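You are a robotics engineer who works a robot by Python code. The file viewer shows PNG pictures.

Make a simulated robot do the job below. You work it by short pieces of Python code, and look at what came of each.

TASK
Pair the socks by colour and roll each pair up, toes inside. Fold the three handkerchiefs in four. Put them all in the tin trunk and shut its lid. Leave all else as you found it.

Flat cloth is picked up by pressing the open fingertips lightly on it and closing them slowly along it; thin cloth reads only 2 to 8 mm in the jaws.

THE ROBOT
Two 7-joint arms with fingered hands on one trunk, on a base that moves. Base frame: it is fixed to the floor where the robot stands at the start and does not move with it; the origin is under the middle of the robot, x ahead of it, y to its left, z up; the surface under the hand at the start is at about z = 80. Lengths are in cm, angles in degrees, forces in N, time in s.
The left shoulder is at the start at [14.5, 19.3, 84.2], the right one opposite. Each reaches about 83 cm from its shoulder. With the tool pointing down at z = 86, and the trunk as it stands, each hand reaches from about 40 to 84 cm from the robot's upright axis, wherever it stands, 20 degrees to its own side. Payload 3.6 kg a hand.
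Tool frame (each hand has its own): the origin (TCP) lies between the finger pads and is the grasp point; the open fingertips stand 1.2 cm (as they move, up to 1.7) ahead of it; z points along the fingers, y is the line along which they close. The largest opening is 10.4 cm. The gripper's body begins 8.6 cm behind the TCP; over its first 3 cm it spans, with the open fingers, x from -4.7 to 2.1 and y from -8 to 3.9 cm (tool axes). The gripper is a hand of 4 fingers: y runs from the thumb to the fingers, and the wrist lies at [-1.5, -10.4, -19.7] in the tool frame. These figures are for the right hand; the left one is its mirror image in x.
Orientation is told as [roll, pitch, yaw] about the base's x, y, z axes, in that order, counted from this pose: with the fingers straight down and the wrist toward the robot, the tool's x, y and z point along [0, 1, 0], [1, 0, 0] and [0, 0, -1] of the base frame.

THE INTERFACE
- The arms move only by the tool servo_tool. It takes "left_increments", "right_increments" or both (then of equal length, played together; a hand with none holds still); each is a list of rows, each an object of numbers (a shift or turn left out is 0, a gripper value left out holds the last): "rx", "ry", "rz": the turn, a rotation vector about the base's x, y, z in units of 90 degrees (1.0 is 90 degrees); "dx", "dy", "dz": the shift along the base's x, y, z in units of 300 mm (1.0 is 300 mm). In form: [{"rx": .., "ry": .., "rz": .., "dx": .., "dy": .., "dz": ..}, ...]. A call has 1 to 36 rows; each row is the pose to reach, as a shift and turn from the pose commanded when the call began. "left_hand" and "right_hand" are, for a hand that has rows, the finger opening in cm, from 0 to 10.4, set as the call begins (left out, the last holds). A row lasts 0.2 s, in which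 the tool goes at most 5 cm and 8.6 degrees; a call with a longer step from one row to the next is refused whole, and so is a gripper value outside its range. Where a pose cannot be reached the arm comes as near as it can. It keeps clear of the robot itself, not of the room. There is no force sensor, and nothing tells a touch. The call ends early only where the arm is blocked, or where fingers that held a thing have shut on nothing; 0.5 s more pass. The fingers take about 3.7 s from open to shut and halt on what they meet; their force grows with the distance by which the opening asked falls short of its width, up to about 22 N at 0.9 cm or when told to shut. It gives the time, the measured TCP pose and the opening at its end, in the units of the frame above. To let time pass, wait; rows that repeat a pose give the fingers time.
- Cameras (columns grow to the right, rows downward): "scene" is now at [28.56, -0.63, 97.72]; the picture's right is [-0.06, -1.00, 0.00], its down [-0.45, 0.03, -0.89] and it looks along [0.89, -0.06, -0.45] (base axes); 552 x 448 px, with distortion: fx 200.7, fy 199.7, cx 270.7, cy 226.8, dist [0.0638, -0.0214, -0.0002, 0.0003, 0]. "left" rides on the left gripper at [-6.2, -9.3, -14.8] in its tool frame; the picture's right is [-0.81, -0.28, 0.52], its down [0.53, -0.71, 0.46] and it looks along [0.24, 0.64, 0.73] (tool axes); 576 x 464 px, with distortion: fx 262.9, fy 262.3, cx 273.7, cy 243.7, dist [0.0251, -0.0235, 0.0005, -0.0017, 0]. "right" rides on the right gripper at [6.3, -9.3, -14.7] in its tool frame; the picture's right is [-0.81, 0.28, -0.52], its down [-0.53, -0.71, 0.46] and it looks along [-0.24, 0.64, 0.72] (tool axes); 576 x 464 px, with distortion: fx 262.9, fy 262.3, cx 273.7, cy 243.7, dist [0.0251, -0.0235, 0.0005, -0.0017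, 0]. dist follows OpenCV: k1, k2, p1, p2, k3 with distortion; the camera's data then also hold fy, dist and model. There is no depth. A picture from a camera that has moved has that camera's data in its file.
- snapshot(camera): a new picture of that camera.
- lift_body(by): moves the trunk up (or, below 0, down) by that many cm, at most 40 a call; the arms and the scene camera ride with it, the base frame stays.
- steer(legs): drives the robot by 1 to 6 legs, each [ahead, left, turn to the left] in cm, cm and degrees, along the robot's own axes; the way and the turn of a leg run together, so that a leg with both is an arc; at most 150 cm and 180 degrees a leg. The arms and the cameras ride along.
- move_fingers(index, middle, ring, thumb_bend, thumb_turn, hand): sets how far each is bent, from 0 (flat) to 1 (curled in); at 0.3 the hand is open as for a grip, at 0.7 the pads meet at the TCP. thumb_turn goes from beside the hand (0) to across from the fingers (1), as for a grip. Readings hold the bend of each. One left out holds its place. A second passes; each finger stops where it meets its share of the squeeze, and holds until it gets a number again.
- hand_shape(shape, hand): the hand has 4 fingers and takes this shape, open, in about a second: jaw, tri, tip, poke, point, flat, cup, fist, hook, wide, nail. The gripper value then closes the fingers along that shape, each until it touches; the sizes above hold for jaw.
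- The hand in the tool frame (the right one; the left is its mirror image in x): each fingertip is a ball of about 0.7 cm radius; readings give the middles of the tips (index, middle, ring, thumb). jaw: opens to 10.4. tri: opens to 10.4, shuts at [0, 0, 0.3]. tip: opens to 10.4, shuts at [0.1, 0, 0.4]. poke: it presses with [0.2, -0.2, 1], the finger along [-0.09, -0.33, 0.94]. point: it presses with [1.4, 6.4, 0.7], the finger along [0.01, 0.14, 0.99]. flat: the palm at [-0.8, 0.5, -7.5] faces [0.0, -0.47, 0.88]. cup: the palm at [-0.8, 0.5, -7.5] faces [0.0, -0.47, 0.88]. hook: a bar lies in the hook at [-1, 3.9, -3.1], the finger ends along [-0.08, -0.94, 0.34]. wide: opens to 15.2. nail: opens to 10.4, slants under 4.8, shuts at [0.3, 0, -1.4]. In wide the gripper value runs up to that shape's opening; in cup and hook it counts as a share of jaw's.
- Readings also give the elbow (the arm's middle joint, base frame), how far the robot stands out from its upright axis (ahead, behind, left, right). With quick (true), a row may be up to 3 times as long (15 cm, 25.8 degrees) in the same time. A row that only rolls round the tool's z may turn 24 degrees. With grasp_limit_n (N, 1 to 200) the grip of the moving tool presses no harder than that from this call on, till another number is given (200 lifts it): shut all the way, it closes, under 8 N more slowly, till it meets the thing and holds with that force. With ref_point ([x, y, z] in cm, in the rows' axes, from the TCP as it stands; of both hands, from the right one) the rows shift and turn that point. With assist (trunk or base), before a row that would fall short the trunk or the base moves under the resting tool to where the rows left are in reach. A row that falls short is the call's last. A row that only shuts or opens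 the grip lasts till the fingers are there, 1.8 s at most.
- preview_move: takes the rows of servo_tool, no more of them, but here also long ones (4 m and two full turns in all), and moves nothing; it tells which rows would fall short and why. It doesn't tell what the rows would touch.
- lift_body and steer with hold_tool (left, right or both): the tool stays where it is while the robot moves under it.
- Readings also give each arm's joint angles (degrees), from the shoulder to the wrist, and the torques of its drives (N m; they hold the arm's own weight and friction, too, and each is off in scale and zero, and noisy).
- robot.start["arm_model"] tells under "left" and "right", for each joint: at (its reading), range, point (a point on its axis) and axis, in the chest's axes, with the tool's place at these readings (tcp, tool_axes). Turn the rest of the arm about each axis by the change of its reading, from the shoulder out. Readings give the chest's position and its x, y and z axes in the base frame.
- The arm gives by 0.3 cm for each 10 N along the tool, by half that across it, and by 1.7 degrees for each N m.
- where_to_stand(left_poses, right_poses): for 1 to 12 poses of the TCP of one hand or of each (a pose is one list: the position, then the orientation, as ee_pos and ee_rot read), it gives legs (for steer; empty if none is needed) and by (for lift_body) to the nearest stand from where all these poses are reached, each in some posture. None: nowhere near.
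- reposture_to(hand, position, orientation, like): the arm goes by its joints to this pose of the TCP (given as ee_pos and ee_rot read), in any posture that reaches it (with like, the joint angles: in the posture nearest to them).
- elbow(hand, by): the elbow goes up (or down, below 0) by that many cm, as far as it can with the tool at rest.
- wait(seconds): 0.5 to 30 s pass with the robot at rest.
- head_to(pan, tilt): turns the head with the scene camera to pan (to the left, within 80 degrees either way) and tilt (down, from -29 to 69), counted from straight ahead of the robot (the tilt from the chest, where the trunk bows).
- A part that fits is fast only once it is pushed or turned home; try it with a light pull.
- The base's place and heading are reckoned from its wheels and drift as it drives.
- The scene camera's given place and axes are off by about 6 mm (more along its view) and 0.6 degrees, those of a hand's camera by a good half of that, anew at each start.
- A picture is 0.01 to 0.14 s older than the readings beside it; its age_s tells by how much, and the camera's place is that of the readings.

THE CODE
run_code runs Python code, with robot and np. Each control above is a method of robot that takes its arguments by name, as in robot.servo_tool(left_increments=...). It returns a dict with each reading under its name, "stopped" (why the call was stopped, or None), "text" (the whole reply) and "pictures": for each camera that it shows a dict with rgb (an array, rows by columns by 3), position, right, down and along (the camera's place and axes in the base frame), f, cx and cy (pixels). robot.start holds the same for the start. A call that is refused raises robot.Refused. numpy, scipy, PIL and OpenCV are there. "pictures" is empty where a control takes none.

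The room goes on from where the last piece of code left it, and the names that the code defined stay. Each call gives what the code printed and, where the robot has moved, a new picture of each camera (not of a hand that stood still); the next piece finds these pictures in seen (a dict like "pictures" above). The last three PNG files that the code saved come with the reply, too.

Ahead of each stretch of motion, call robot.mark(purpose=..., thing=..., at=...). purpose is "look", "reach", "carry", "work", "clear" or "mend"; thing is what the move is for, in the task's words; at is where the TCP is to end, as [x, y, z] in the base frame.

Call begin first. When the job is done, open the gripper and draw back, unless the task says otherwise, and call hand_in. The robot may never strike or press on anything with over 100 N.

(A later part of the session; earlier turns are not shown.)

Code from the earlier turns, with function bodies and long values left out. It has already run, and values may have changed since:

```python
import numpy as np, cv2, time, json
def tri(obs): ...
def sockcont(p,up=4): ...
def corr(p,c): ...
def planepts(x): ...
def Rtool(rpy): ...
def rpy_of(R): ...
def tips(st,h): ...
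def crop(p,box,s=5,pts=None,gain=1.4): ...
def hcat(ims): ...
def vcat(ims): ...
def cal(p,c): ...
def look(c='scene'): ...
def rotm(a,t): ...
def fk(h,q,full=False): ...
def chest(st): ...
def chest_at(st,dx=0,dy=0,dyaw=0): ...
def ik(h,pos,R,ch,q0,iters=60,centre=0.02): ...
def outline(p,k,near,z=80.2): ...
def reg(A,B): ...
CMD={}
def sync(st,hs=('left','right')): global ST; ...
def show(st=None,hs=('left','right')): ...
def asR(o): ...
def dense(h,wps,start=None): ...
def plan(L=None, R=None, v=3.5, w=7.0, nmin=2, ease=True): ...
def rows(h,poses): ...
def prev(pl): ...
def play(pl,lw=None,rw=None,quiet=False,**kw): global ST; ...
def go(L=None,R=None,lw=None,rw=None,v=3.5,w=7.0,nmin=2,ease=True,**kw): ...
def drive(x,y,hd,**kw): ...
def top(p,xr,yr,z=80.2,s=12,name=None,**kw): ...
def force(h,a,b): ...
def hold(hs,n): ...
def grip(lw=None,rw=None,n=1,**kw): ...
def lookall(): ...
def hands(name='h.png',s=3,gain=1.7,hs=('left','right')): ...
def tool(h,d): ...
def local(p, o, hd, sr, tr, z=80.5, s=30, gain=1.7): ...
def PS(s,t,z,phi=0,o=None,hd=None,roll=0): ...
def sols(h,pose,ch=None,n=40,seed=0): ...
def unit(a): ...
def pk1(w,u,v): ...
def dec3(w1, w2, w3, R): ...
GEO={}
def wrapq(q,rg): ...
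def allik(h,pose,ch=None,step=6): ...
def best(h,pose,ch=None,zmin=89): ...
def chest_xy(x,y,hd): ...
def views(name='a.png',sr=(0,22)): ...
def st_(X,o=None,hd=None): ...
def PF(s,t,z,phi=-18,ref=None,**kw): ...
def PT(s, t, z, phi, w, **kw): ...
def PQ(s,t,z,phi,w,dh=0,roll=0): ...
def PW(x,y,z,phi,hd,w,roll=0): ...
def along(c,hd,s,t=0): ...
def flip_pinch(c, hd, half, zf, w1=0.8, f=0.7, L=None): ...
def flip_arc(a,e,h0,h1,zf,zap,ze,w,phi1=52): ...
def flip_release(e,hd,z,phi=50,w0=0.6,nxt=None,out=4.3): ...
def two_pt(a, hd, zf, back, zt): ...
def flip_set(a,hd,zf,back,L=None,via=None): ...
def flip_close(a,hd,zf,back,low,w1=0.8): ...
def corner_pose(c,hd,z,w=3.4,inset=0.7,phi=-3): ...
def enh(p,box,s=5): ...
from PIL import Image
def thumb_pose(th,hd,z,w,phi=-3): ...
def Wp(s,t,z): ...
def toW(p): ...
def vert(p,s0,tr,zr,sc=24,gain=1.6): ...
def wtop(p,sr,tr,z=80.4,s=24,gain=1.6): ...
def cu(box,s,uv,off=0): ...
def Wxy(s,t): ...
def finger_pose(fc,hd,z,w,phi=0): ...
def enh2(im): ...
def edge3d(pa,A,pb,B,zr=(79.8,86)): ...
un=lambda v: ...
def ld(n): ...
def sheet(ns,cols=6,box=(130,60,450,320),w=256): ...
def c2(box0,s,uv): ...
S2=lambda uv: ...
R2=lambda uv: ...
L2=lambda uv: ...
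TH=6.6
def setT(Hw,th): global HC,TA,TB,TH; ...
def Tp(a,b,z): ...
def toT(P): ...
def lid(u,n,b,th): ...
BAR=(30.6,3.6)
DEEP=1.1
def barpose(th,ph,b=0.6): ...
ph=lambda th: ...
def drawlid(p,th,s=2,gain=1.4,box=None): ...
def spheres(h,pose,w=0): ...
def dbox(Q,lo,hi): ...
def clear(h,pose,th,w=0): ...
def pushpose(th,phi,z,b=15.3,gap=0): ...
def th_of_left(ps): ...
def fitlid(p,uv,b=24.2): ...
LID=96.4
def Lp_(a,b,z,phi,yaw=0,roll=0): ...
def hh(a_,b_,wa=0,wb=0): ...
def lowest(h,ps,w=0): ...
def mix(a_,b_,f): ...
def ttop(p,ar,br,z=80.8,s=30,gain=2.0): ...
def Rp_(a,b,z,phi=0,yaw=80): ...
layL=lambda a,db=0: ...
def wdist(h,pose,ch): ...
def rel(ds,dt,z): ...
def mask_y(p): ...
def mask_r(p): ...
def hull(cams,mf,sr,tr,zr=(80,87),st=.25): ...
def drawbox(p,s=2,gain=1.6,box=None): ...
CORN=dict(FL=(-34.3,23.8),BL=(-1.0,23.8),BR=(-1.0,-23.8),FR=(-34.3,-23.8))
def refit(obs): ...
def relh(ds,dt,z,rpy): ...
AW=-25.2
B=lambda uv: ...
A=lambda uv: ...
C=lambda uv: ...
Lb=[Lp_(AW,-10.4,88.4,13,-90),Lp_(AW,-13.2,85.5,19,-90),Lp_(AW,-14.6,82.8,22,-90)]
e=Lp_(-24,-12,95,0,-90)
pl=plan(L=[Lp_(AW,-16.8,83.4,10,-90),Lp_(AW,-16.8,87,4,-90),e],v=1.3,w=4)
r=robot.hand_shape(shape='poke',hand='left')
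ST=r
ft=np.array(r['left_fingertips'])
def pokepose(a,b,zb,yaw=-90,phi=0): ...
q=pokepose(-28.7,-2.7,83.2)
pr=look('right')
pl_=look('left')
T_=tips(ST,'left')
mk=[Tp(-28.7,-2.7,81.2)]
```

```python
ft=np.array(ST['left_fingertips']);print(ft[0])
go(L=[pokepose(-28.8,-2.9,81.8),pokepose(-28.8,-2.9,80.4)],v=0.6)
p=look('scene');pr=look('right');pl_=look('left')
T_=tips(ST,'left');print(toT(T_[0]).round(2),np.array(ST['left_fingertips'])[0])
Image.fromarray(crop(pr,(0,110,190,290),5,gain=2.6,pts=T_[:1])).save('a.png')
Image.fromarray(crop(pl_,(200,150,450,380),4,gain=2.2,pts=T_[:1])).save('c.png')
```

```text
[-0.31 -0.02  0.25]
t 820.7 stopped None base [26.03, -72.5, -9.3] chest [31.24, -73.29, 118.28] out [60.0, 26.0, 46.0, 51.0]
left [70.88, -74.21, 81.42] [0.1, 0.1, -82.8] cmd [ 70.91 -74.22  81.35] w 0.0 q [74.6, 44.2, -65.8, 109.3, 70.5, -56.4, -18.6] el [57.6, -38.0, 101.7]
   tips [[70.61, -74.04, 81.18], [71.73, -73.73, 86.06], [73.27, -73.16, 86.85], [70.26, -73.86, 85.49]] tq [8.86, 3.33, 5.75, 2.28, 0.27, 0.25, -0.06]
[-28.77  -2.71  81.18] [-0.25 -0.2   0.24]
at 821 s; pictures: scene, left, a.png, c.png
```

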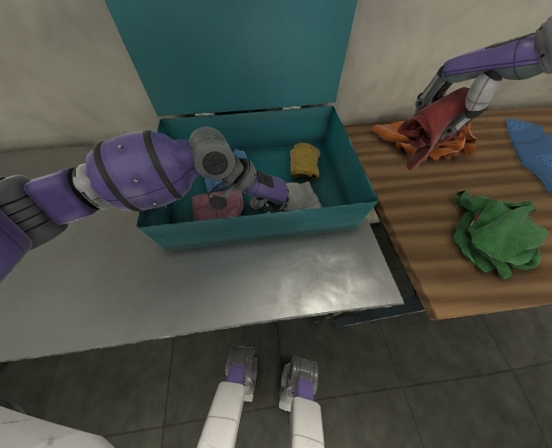

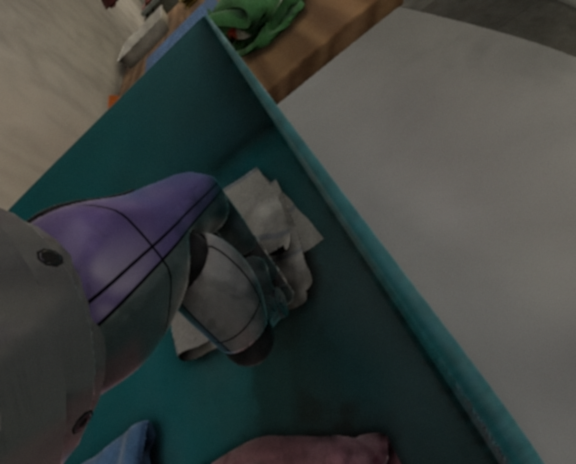

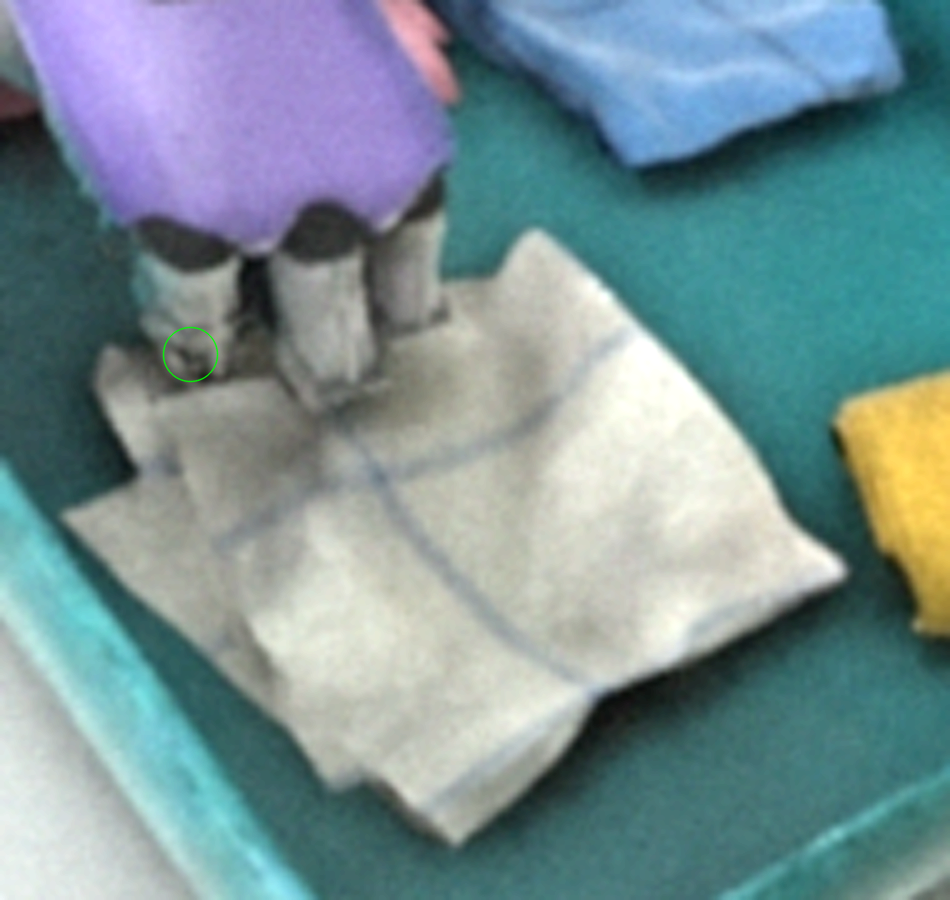

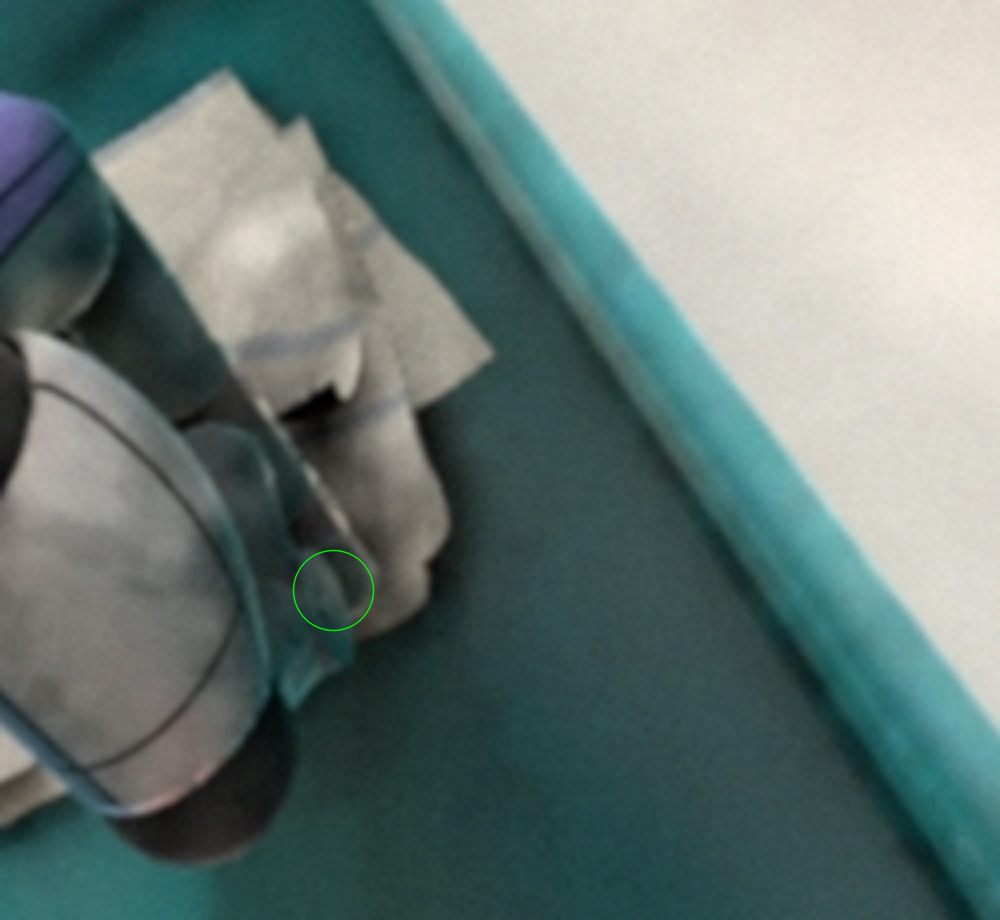

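```python
P0,R0l=CMD['left'];d=-0.5*TA-2.5*TB
robot.mark(purpose='mend',thing='white handkerchief',at=(P0+d).round(1).tolist())
go(L=[(P0+d*.15+[0,0,-.07],R0l),(P0+d+[0,0,-.07],R0l)],v=0.45,quiet=True)
print(toT(tips(ST,'left')[0]).round(2));pa=look('right')
go(L=[(P0+d+0.5*TB+[0,0,2.5],R0l),(Tp(-25,-1,97),R0l)],v=1.8)
p=look('scene');pr=look('right');pl_=look('left')
Image.fromarray(hcat([crop(pa,(0,140,190,290),4,gain=2.6),crop(pr,(0,140,190,290),4,gain=2.6)])).save('a.png')
Image.fromarray(hcat([ttop(pl_,(-36,-12),(-22,4),s=26,gain=2.3),ttop(pr,(-36,-12),(-22,4),s=26,gain=2.6)])).save('b.png')
Image.fromarray(crop(pl_,(250,170,450,370),5,gain=2.0)).save('c.png')
```

```text
[-29.22  -5.47  81.17]
t 825.7 stopped None base [26.03, -72.5, -9.3] chest [31.23, -73.29, 118.35] out [60.0, 26.0, 48.0, 51.0]
left [74.14, -71.89, 97.06] [0.1, 0.1, -82.8] cmd [ 74.13 -71.88  97.  ] w 0.0 q [90.4, 46.7, -56.1, 111.2, 87.2, -73.0, -16.5] el [60.6, -37.3, 108.3]
   tips [[73.93, -71.99, 96.74], [74.99, -71.41, 101.7], [76.53, -70.84, 102.49], [73.52, -71.54, 101.13]] tq [11.1, 1.56, 6.54, 0.51, 0.2, 0.33, 0.06]
at 826 s; pictures: scene, left, a.png, b.png, c.png
```

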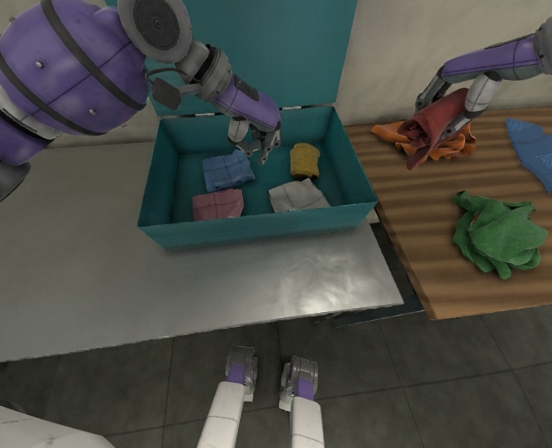

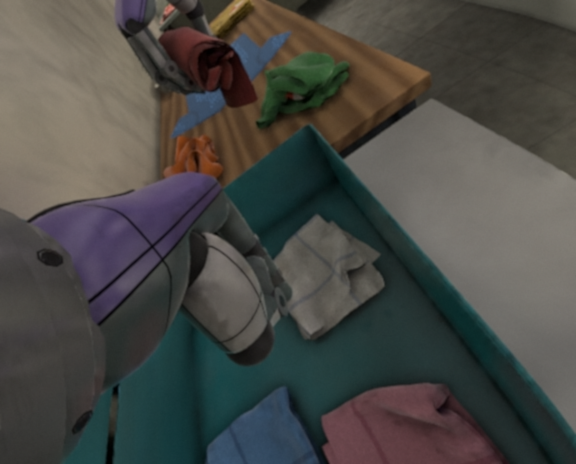

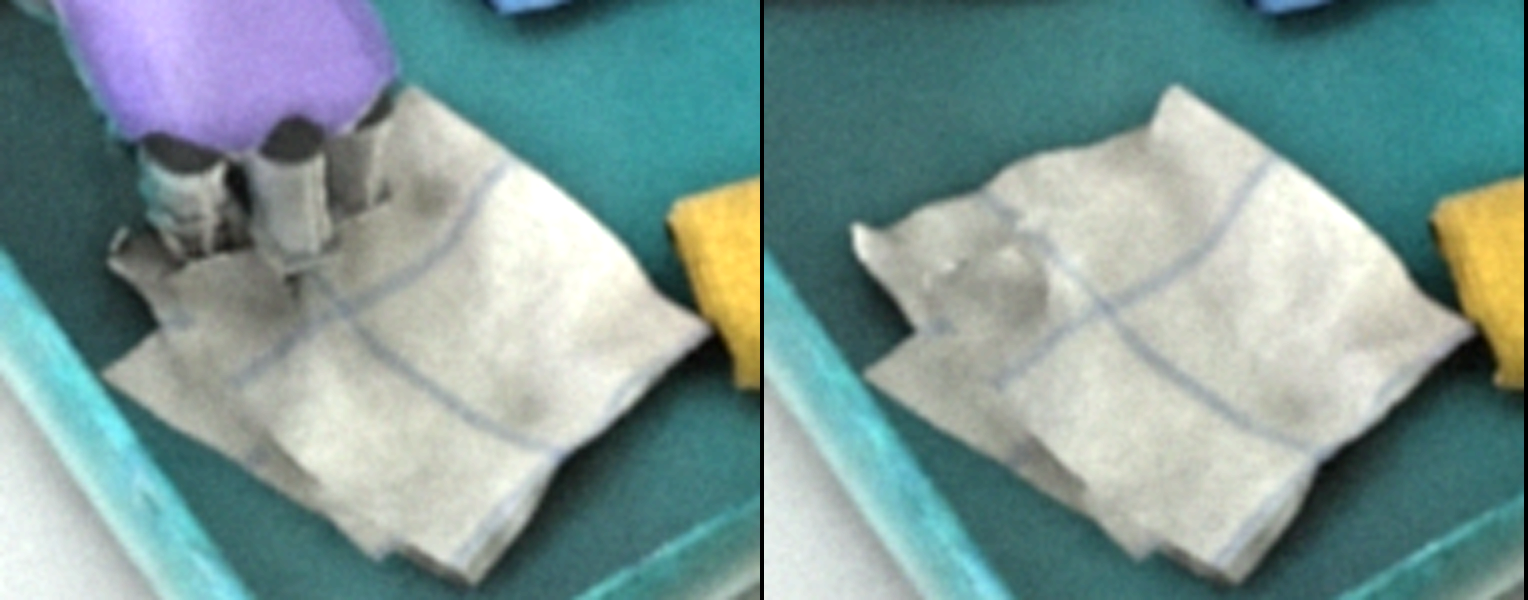

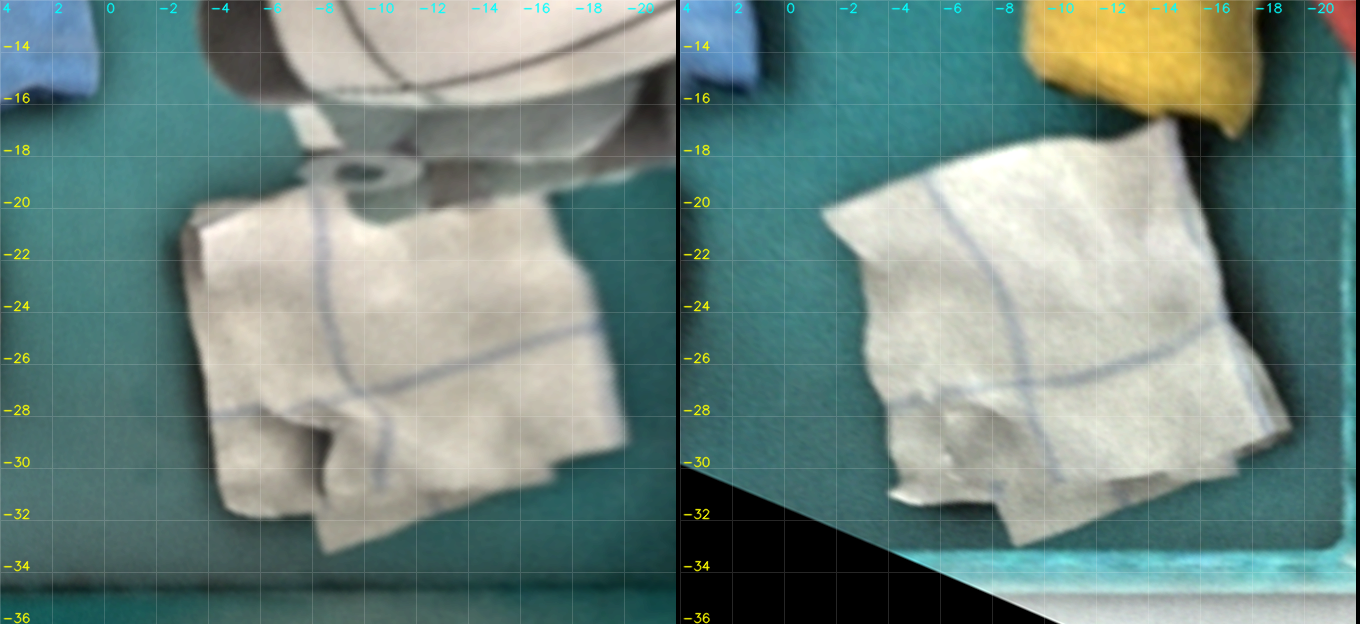

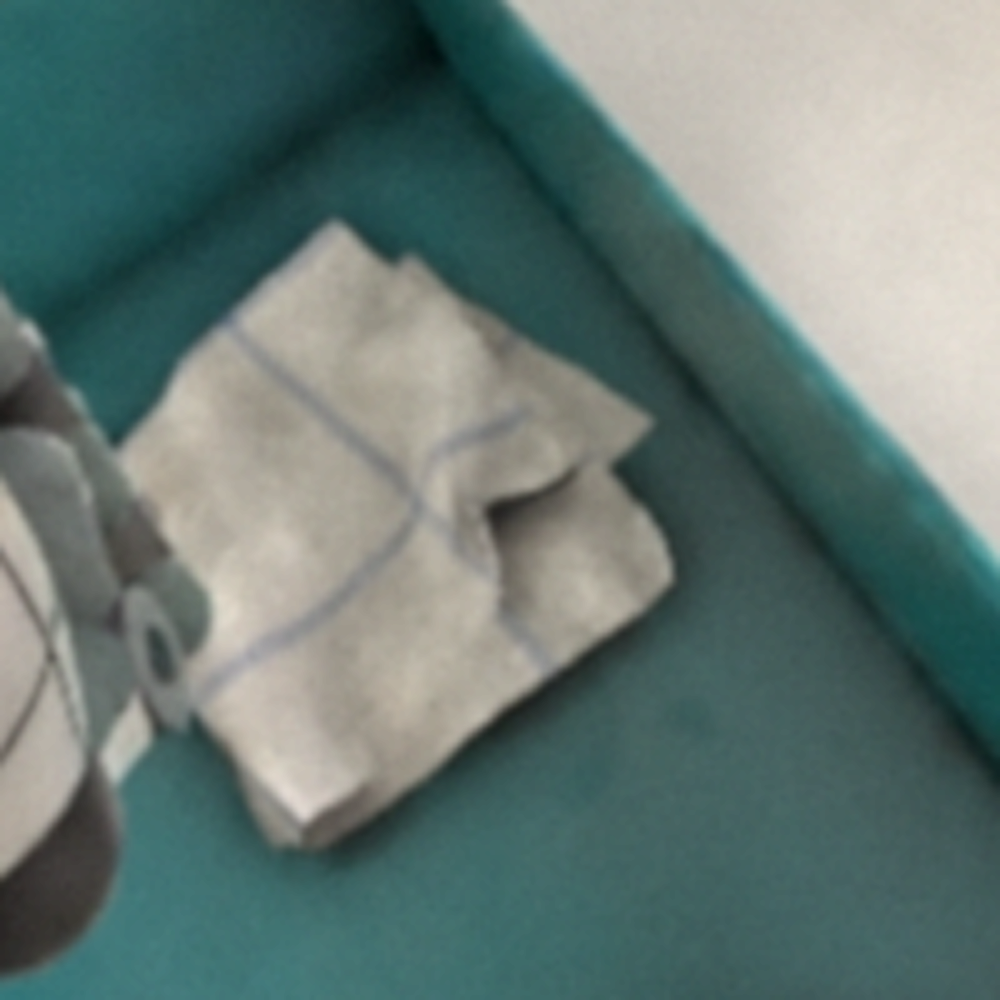

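```python
import inspect
ps=look('scene');pl_=look('left');pr=look('right')
Image.fromarray(drawbox(ps)).save('s.png')
Image.fromarray(crop(pl_,(0,0,576,464),2,gain=1.6)).save('l.png')
Image.fromarray(crop(pr,(0,0,576,464),2,gain=1.6)).save('r.png')
print(BAR,DEEP,HC,TH,CORN)
```

```text
(30.6, 3.6) 1.1 [ 98.81419719 -67.78155625  91.8       ] 7.140759895953842 {'FL': (-34.3, 23.8), 'BL': (-1.0, 23.8), 'BR': (-1.0, -23.8), 'FR': (-34.3, -23.8)}
at 826 s; pictures: s.png, l.png, r.png
```

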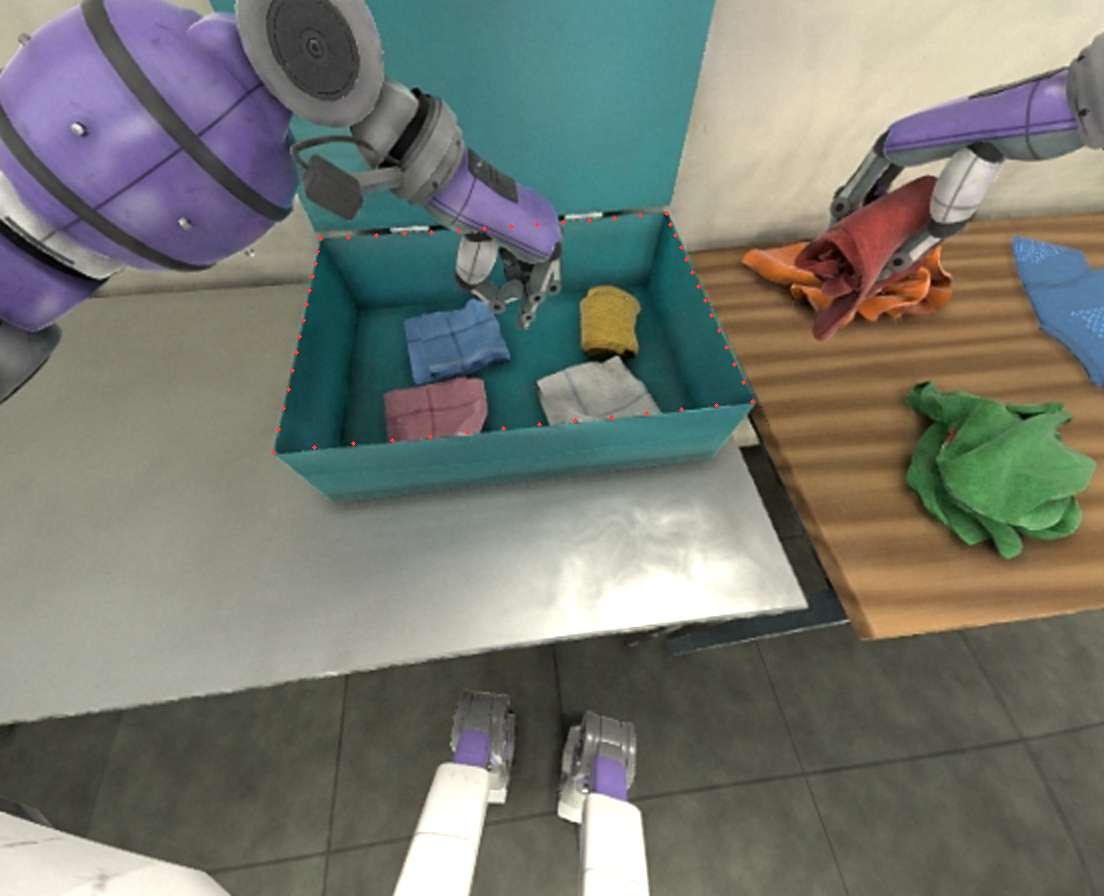

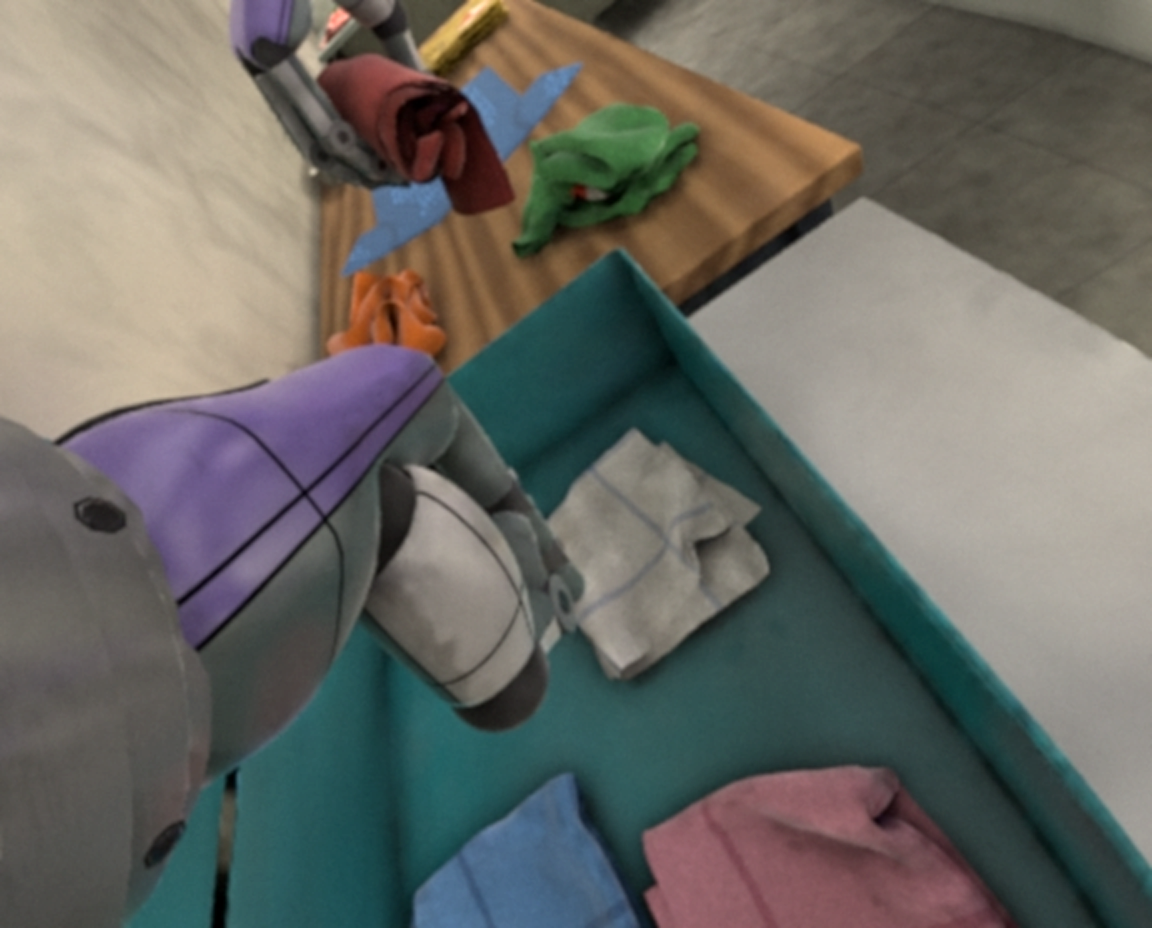

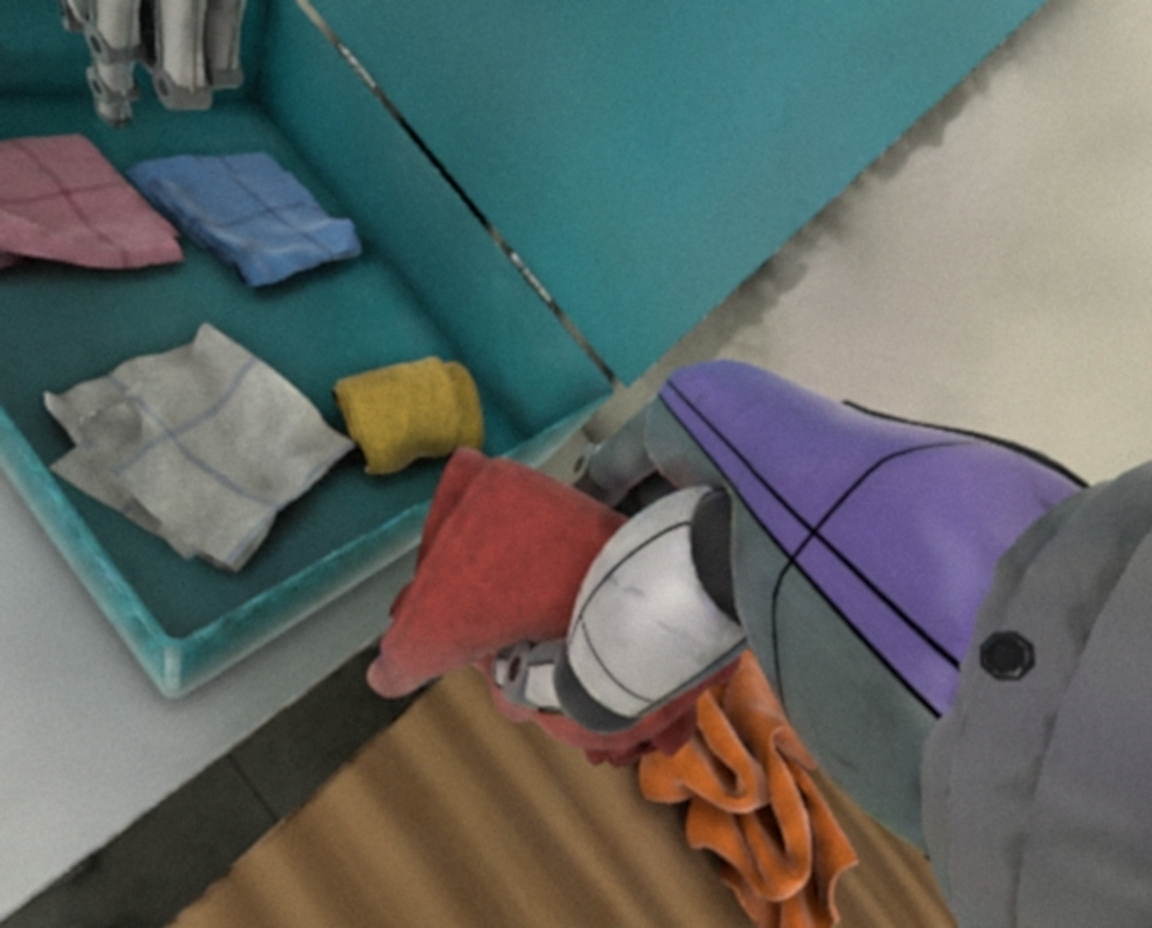

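```python
ims=[ttop(p,(-36,2),(-25,25),s=18) for p in (ps,pr,pl_)]
for i,im in enumerate(ims): Image.fromarray(im).save(f't{i}.png')
```

```text
at 826 s; pictures: t0.png, t1.png, t2.png
```

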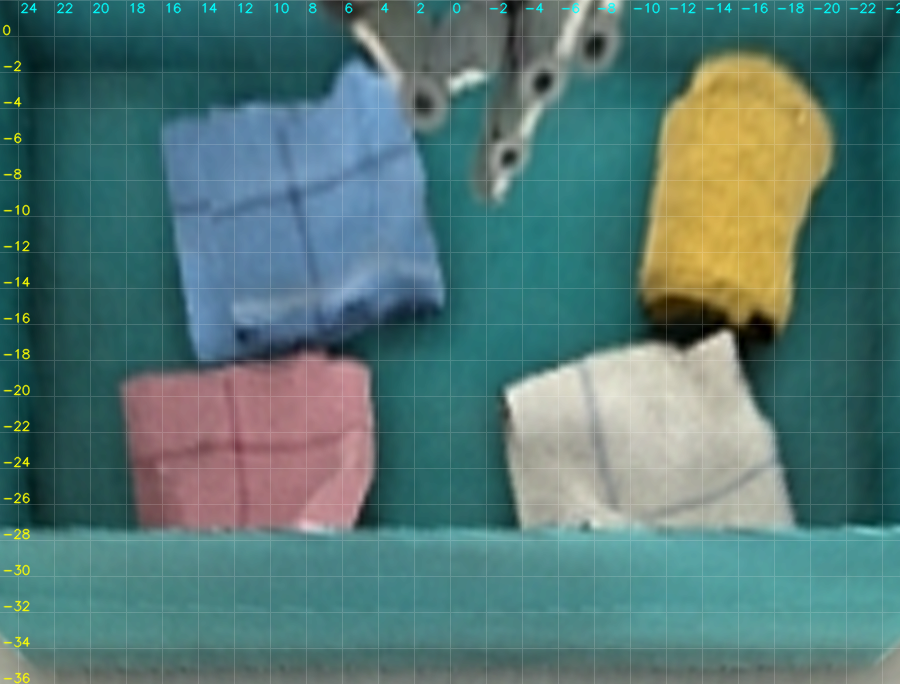

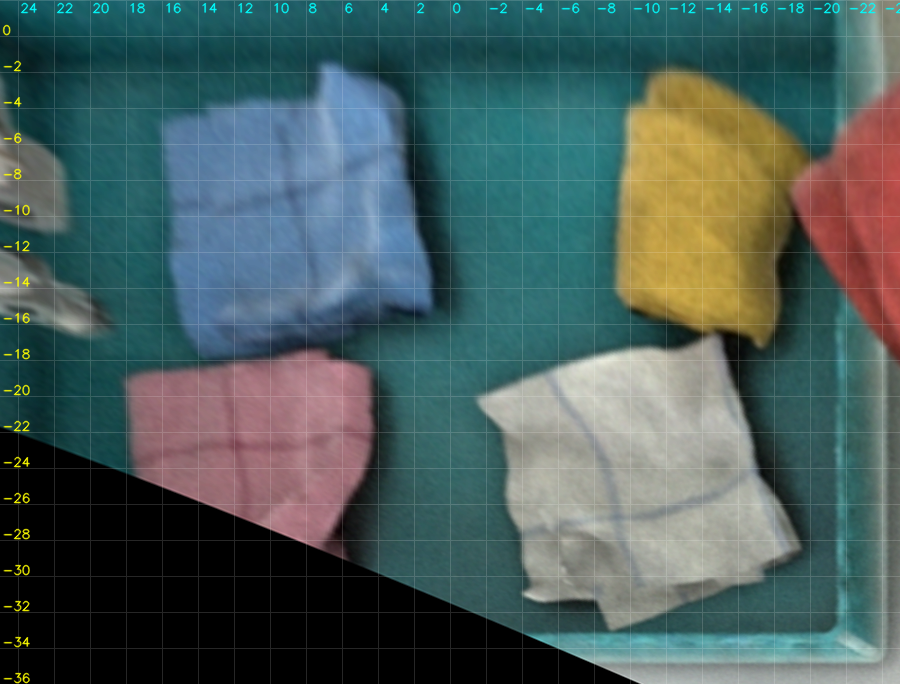

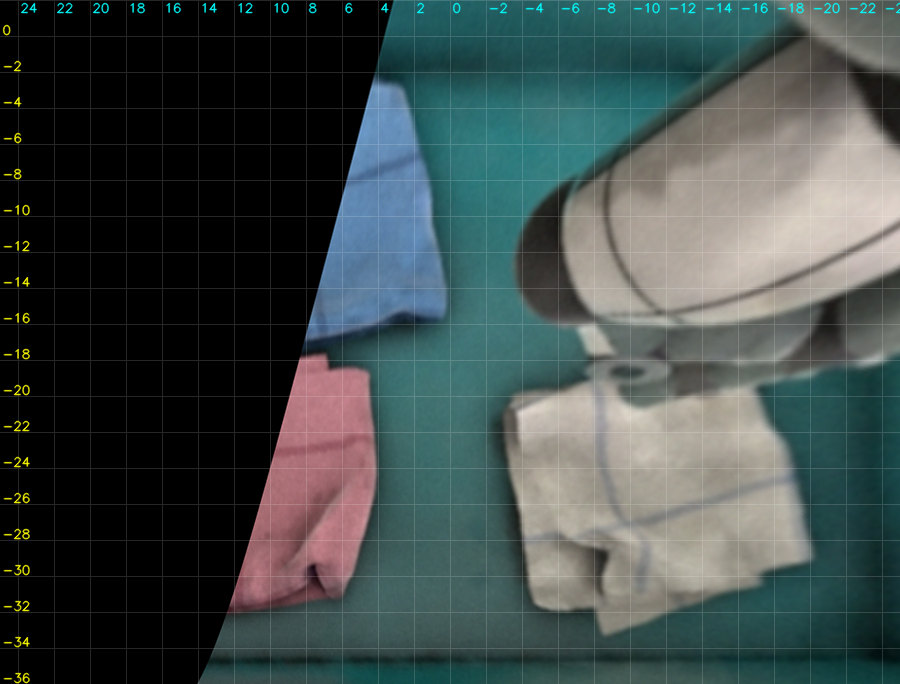

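```python
def edgepose(th,u,tilt=25,b=22.6,dn=0.0):
    # left hand pinching the lid's left side edge; fingers behind (outer face), thumb on the inner face
    t=np.radians(th);Z=np.array([0,0,1.]);n=np.sin(t)*TA+np.cos(t)*Z;ta=np.radians(tilt)
    z=-TB*np.cos(ta)+n*np.sin(ta);y=n*np.cos(ta)+TB*np.sin(ta);x=np.cross(y,z)
    R=np.stack([x,y,z],1)
    return (lid(u,.48+dn,b,th)-0.35*z,R)
ch0=chest(ST);print('shoulders T',[toT(ch0[0]+ch0[1]@GEO[h]['S']).round(1) for h in('left','right')])
def rep(h,pose,ch):
    o=best(h,pose,ch);return f"{wdist(h,pose,ch):.0f}/"+('--' if o is None else f"{o[2]:.0f}")
for (s,t,hd) in [(19,-74,-15),(21,-72,0),(21,-74,5),(19,-72,5),(21,-76,0),(18,-72,8),(13,-68,0)]:
    b=Wp(s,t,0);ch=chest_xy(b[0],b[1],5.3+hd)
    print((s,t,hd),'roll',[rep('right',Rp_(-10.5,-4.3,82,0,y),ch) for y in(0,40,80,90)],'hi',[rep('right',Rp_(-10.5,-4.3,99,0,y),ch) for y in(0,80)])
    print('    edge',[rep('left',edgepose(th,22),ch) for th in(96.4,80,62,50,40)],'bar',[rep('right',barpose(th,p_,0.9),ch) for th,p_ in((62,9),(50,0),(40,-5),(20,-10),(0,-4))])
```

```text
shoulders T [array([-60.6,  20.9, 117.4]), array([-71.5, -16. , 117.4])]
(19, -74, -15) roll ['54/27', '57/28', '63/--', '65/--'] hi ['52/30', '61/--']
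    edge ['48/82', '43/76', '42/61', '43/53', '45/42'] bar ['60/4', '51/27', '44/30', '35/33', '33/34']
(21, -72, 0) roll ['47/52', '50/59', '56/49', '58/44'] hi ['44/44', '54/45']
    edge ['49/73', '45/71', '43/56', '44/54', '46/47'] bar ['53/23', '43/26', '37/25', '27/28', '26/29']
(21, -74, 5) roll ['46/52', '48/64', '54/56', '56/48'] hi ['43/41', '52/47']
    edge ['51/67', '47/71', '45/60', '45/54', '48/44'] bar ['52/23', '42/26', '36/25', '26/24', '25/28']
(19, -72, 5) roll ['47/55', '50/63', '56/51', '58/46'] hi ['44/43', '54/43']
    edge ['53/62', '48/66', '46/60', '47/57', '49/46'] bar ['53/25', '43/26', '37/27', '27/25', '26/30']
(21, -76, 0) roll ['48/49', '50/54', '56/45', '58/40'] hi ['45/44', '54/47']
    edge ['51/71', '46/73', '44/60', '45/56', '47/45'] bar ['54/24', '45/24', '38/23', '29/27', '28/29']
(18, -72, 8) roll ['47/54', '50/66', '56/51', '58/44'] hi ['44/45', '54/45']
    edge ['55/54', '50/65', '48/59', '48/56', '50/46'] bar ['53/24', '43/24', '37/25', '27/23', '25/30']
(13, -68, 0) roll ['54/49', '57/48', '64/--', '66/--'] hi ['52/50', '62/--']
    edge ['56/54', '51/65', '49/59', '50/57', '52/46'] bar ['59/28', '49/30', '43/33', '33/33', '31/38']
at 826 s; pictures: none, as the robot has not moved
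```

```python
P0,R0=CMD['right']
def tl(x,y,z): return P0+R0@np.array([x,y,z])
a=crop(ps,(385,65,505,185),7,gain=1.7);b=crop(pl_,(145,5,275,125),7,gain=2.0);c=crop(pr,(170,205,400,400),4,gain=1.7)
Image.fromarray(a).save('a.png');Image.fromarray(b).save('b.png');Image.fromarray(c).save('c.png')
for p in(ps,pl_,pr): print((R0.T@(np.array(p['position'])-P0)).round(1))
```

```text
[ 41.2 -13.6 -23.8]
[ 37.2  12.8 -10.1]
[  5.9  -8.7 -14.9]
at 826 s; pictures: a.png, b.png, c.png
```

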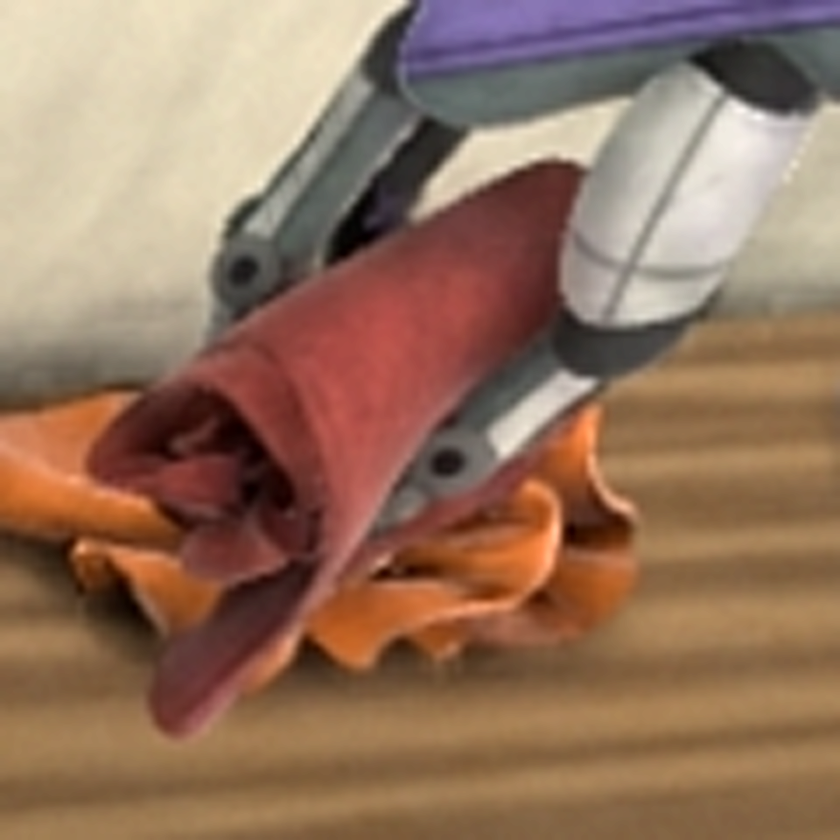

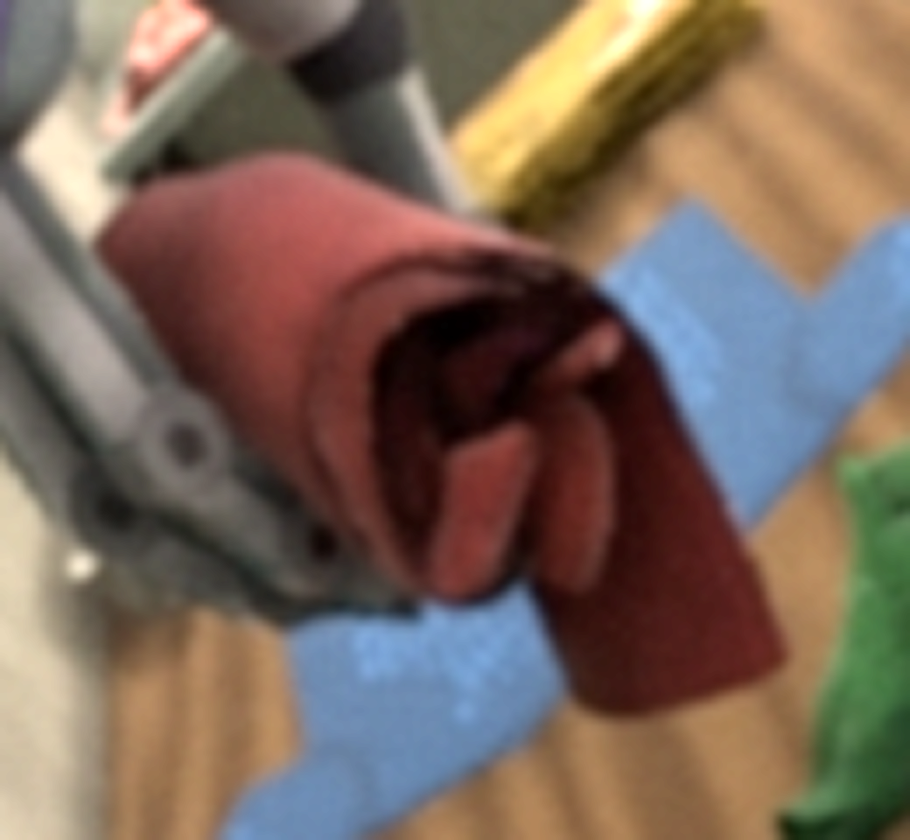

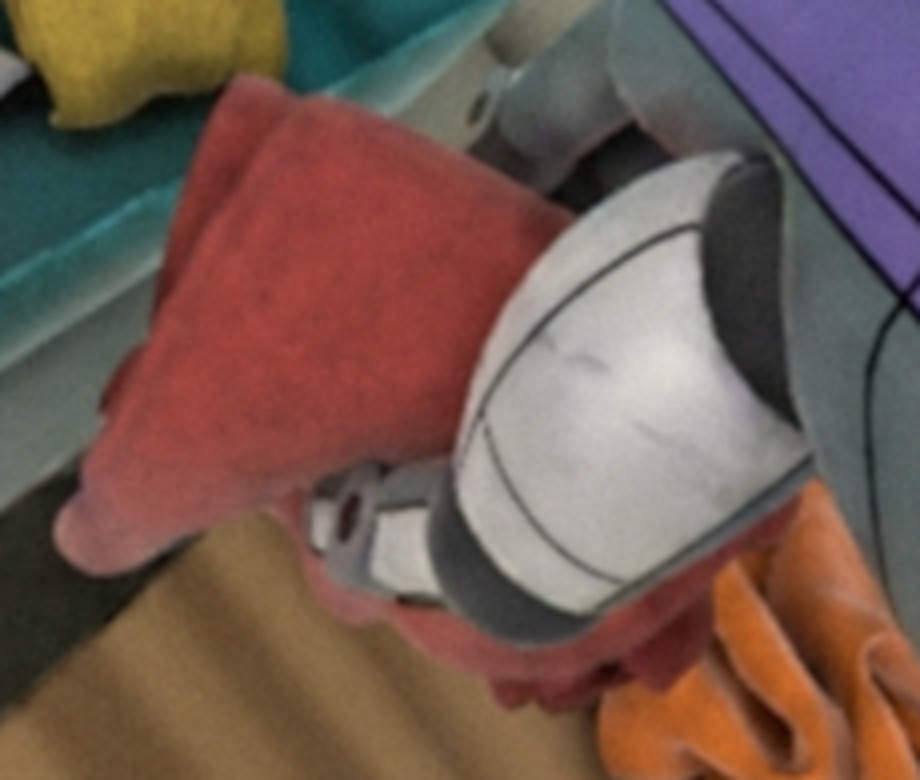

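```python
def tt(A=None,B=None,C=None):
    obs=[]
    if A: obs.append((ps,cu((385,65),7,A)))
    if B: obs.append((pl_,cu((145,5),7,B)))
    if C: obs.append((pr,cu((170,205),4,C)))
    X,e=tri(obs);print((R0.T@(X-P0)).round(1),e)
tt((178,735),(785,660),(85,560))
tt((250,345),(400,262),(310,100))
tt((95,470),(330,480),(240,80))
tt((560,160),(290,155))
tt((230,578),(580,590))
tt((200,512),(460,598))
```

```text
[ 2.4 -3.1  6. ] [0.17 0.18 0.16]
[ 4.6  0.2 -4. ] [0.43 0.88 0.7 ]
[ 5.1  2.2 -1.6] [1.19 0.93 0.32]
[ 0.5 -1.3 -5.9] [1.25 1.25]
[ 1.4 -1.1  2.6] [0.01 0.01]
[1.3 0.7 1.4] [0.26 0.26]
at 826 s; pictures: none, as the robot has not moved
```

```python
robot.mark(purpose='carry',thing='red sock roll',at=Tp(-10.5,-4.3,82).round(1).tolist())
b=Wp(20,-73,0);drive(b[0],b[1],5.3+5)
ps=look('scene');Image.fromarray(drawbox(ps)).save('s.png')
print([toT(CMD[h][0]).round(1) for h in CMD])
```

```text
t 827.3 stopped None base [26.47, -70.58, 9.8] chest [31.79, -70.04, 118.36] out [60.0, 26.0, 48.0, 51.0]
left [71.81, -54.52, 97.03] [0.1, 0.1, -63.5] cmd [ 71.81 -54.52  97.03] w 0.0 q [90.4, 46.7, -56.2, 111.2, 87.1, -72.9, -16.4] el [47.6, -26.3, 108.2]
   tips [[71.76, -54.74, 96.71], [71.96, -53.56, 101.67], [72.47, -52.0, 102.46], [71.15, -54.78, 101.1]] tq [11.26, 1.79, 6.69, 0.73, 0.16, 0.31, 0.06]
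right [83.39, -82.27, 102.02] [0.0, 0.0, 51.4] cmd [ 83.39 -82.27 102.02] w 1.79 q [87.5, 54.1, -40.9, 104.2, 78.8, -79.6, -1.6] el [59.0, -109.3, 109.4]
   tips [[82.98, -80.73, 101.64], [84.67, -80.9, 101.6], [86.28, -81.6, 102.03], [83.17, -84.23, 101.75]] tq [13.6, 3.61, 6.9, 2.1, 0.18, 0.79, -0.01]
[array([-25.1,  16.5,  97. ]), array([-17.1, -12.5, 102. ])]
at 827 s; pictures: scene, right, left, s.png
```

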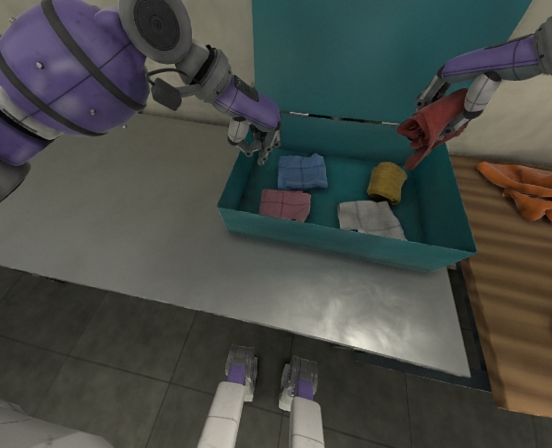

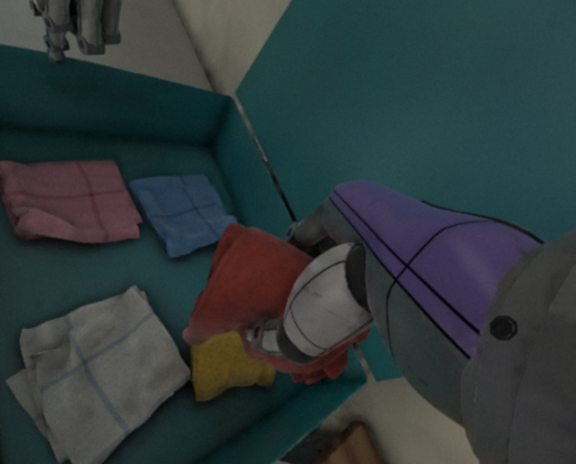

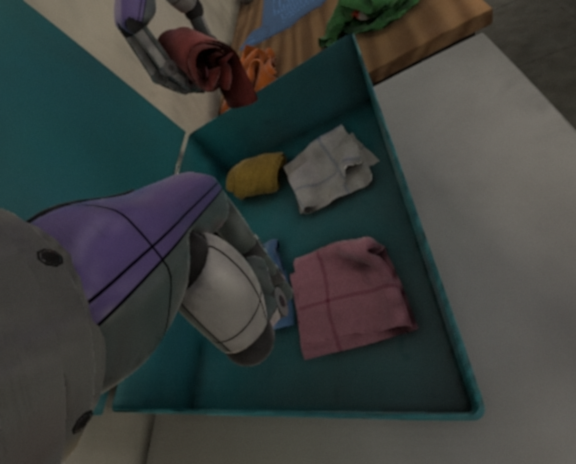

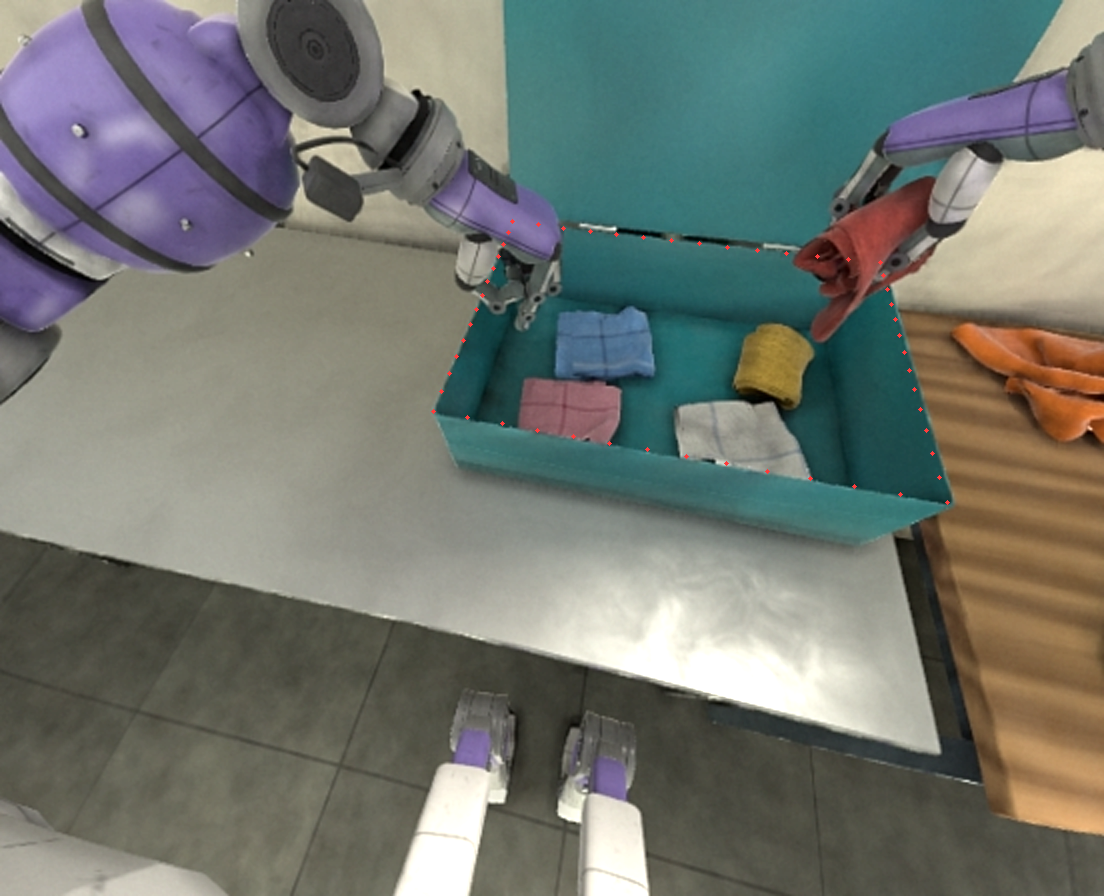

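```python
pl_=look('left');pr=look('right')
refit([('FL',ps,(437,413)),('FR',ps,(952,504)),('FL',pl_,(961,826)),('FR',pl_,(708,70)),('BL',pr,(466,193)),('BR',pl_,(377,266))])
Image.fromarray(drawbox(pl_)).save('l.png');Image.fromarray(drawbox(pr)).save('r.png')
Image.fromarray(ttop(ps,(-36,2),(-25,25),s=18)).save('t0.png')
Y=85
path=[Rp_(-12,-3,97,0,70),Rp_(-10.3,1.6,88.5,0,Y),Rp_(-10.3,1.6,85.7,0,Y),Rp_(-10.4,-1.4,85.0,0,Y),Rp_(-10.5,-4.0,82.6,0,Y)]
for q in path: print(clear('right',q,LID,2),hh(CMD['left'],q,0,2))
prev(plan(R=path))
```

```text
hinge W [ 92.1  -77.13  91.8 ] angle 6.97 res [0.2 0.1 0.6 0.8 0.9 1.4]
{'lid': 5.9, 'i': 14, 'box': 9.0, 'j': 2, 'wall': 9.8} 15.4
{'lid': 0.8, 'i': 14, 'box': 6.6, 'j': 18, 'wall': 5.7} 14.2
{'lid': 0.5, 'i': 14, 'box': 5.4, 'j': 19, 'wall': 5.7} 14.9
{'lid': 0.5, 'i': 14, 'box': 5.3, 'j': 19, 'wall': 5.8} 17.2
{'lid': 0.4, 'i': 14, 'box': 5.2, 'j': 19, 'wall': 5.9} 20.0
12 rows: every row is in reach
right fingertips at the last pose, as now bent (base frame): [[88.2, -72.0, 82.2], [89.9, -71.9, 82.2], [91.7, -72.4, 82.6], [89.0, -75.5, 82.3]]
at 831 s; pictures: scene, l.png, r.png, t0.png
```

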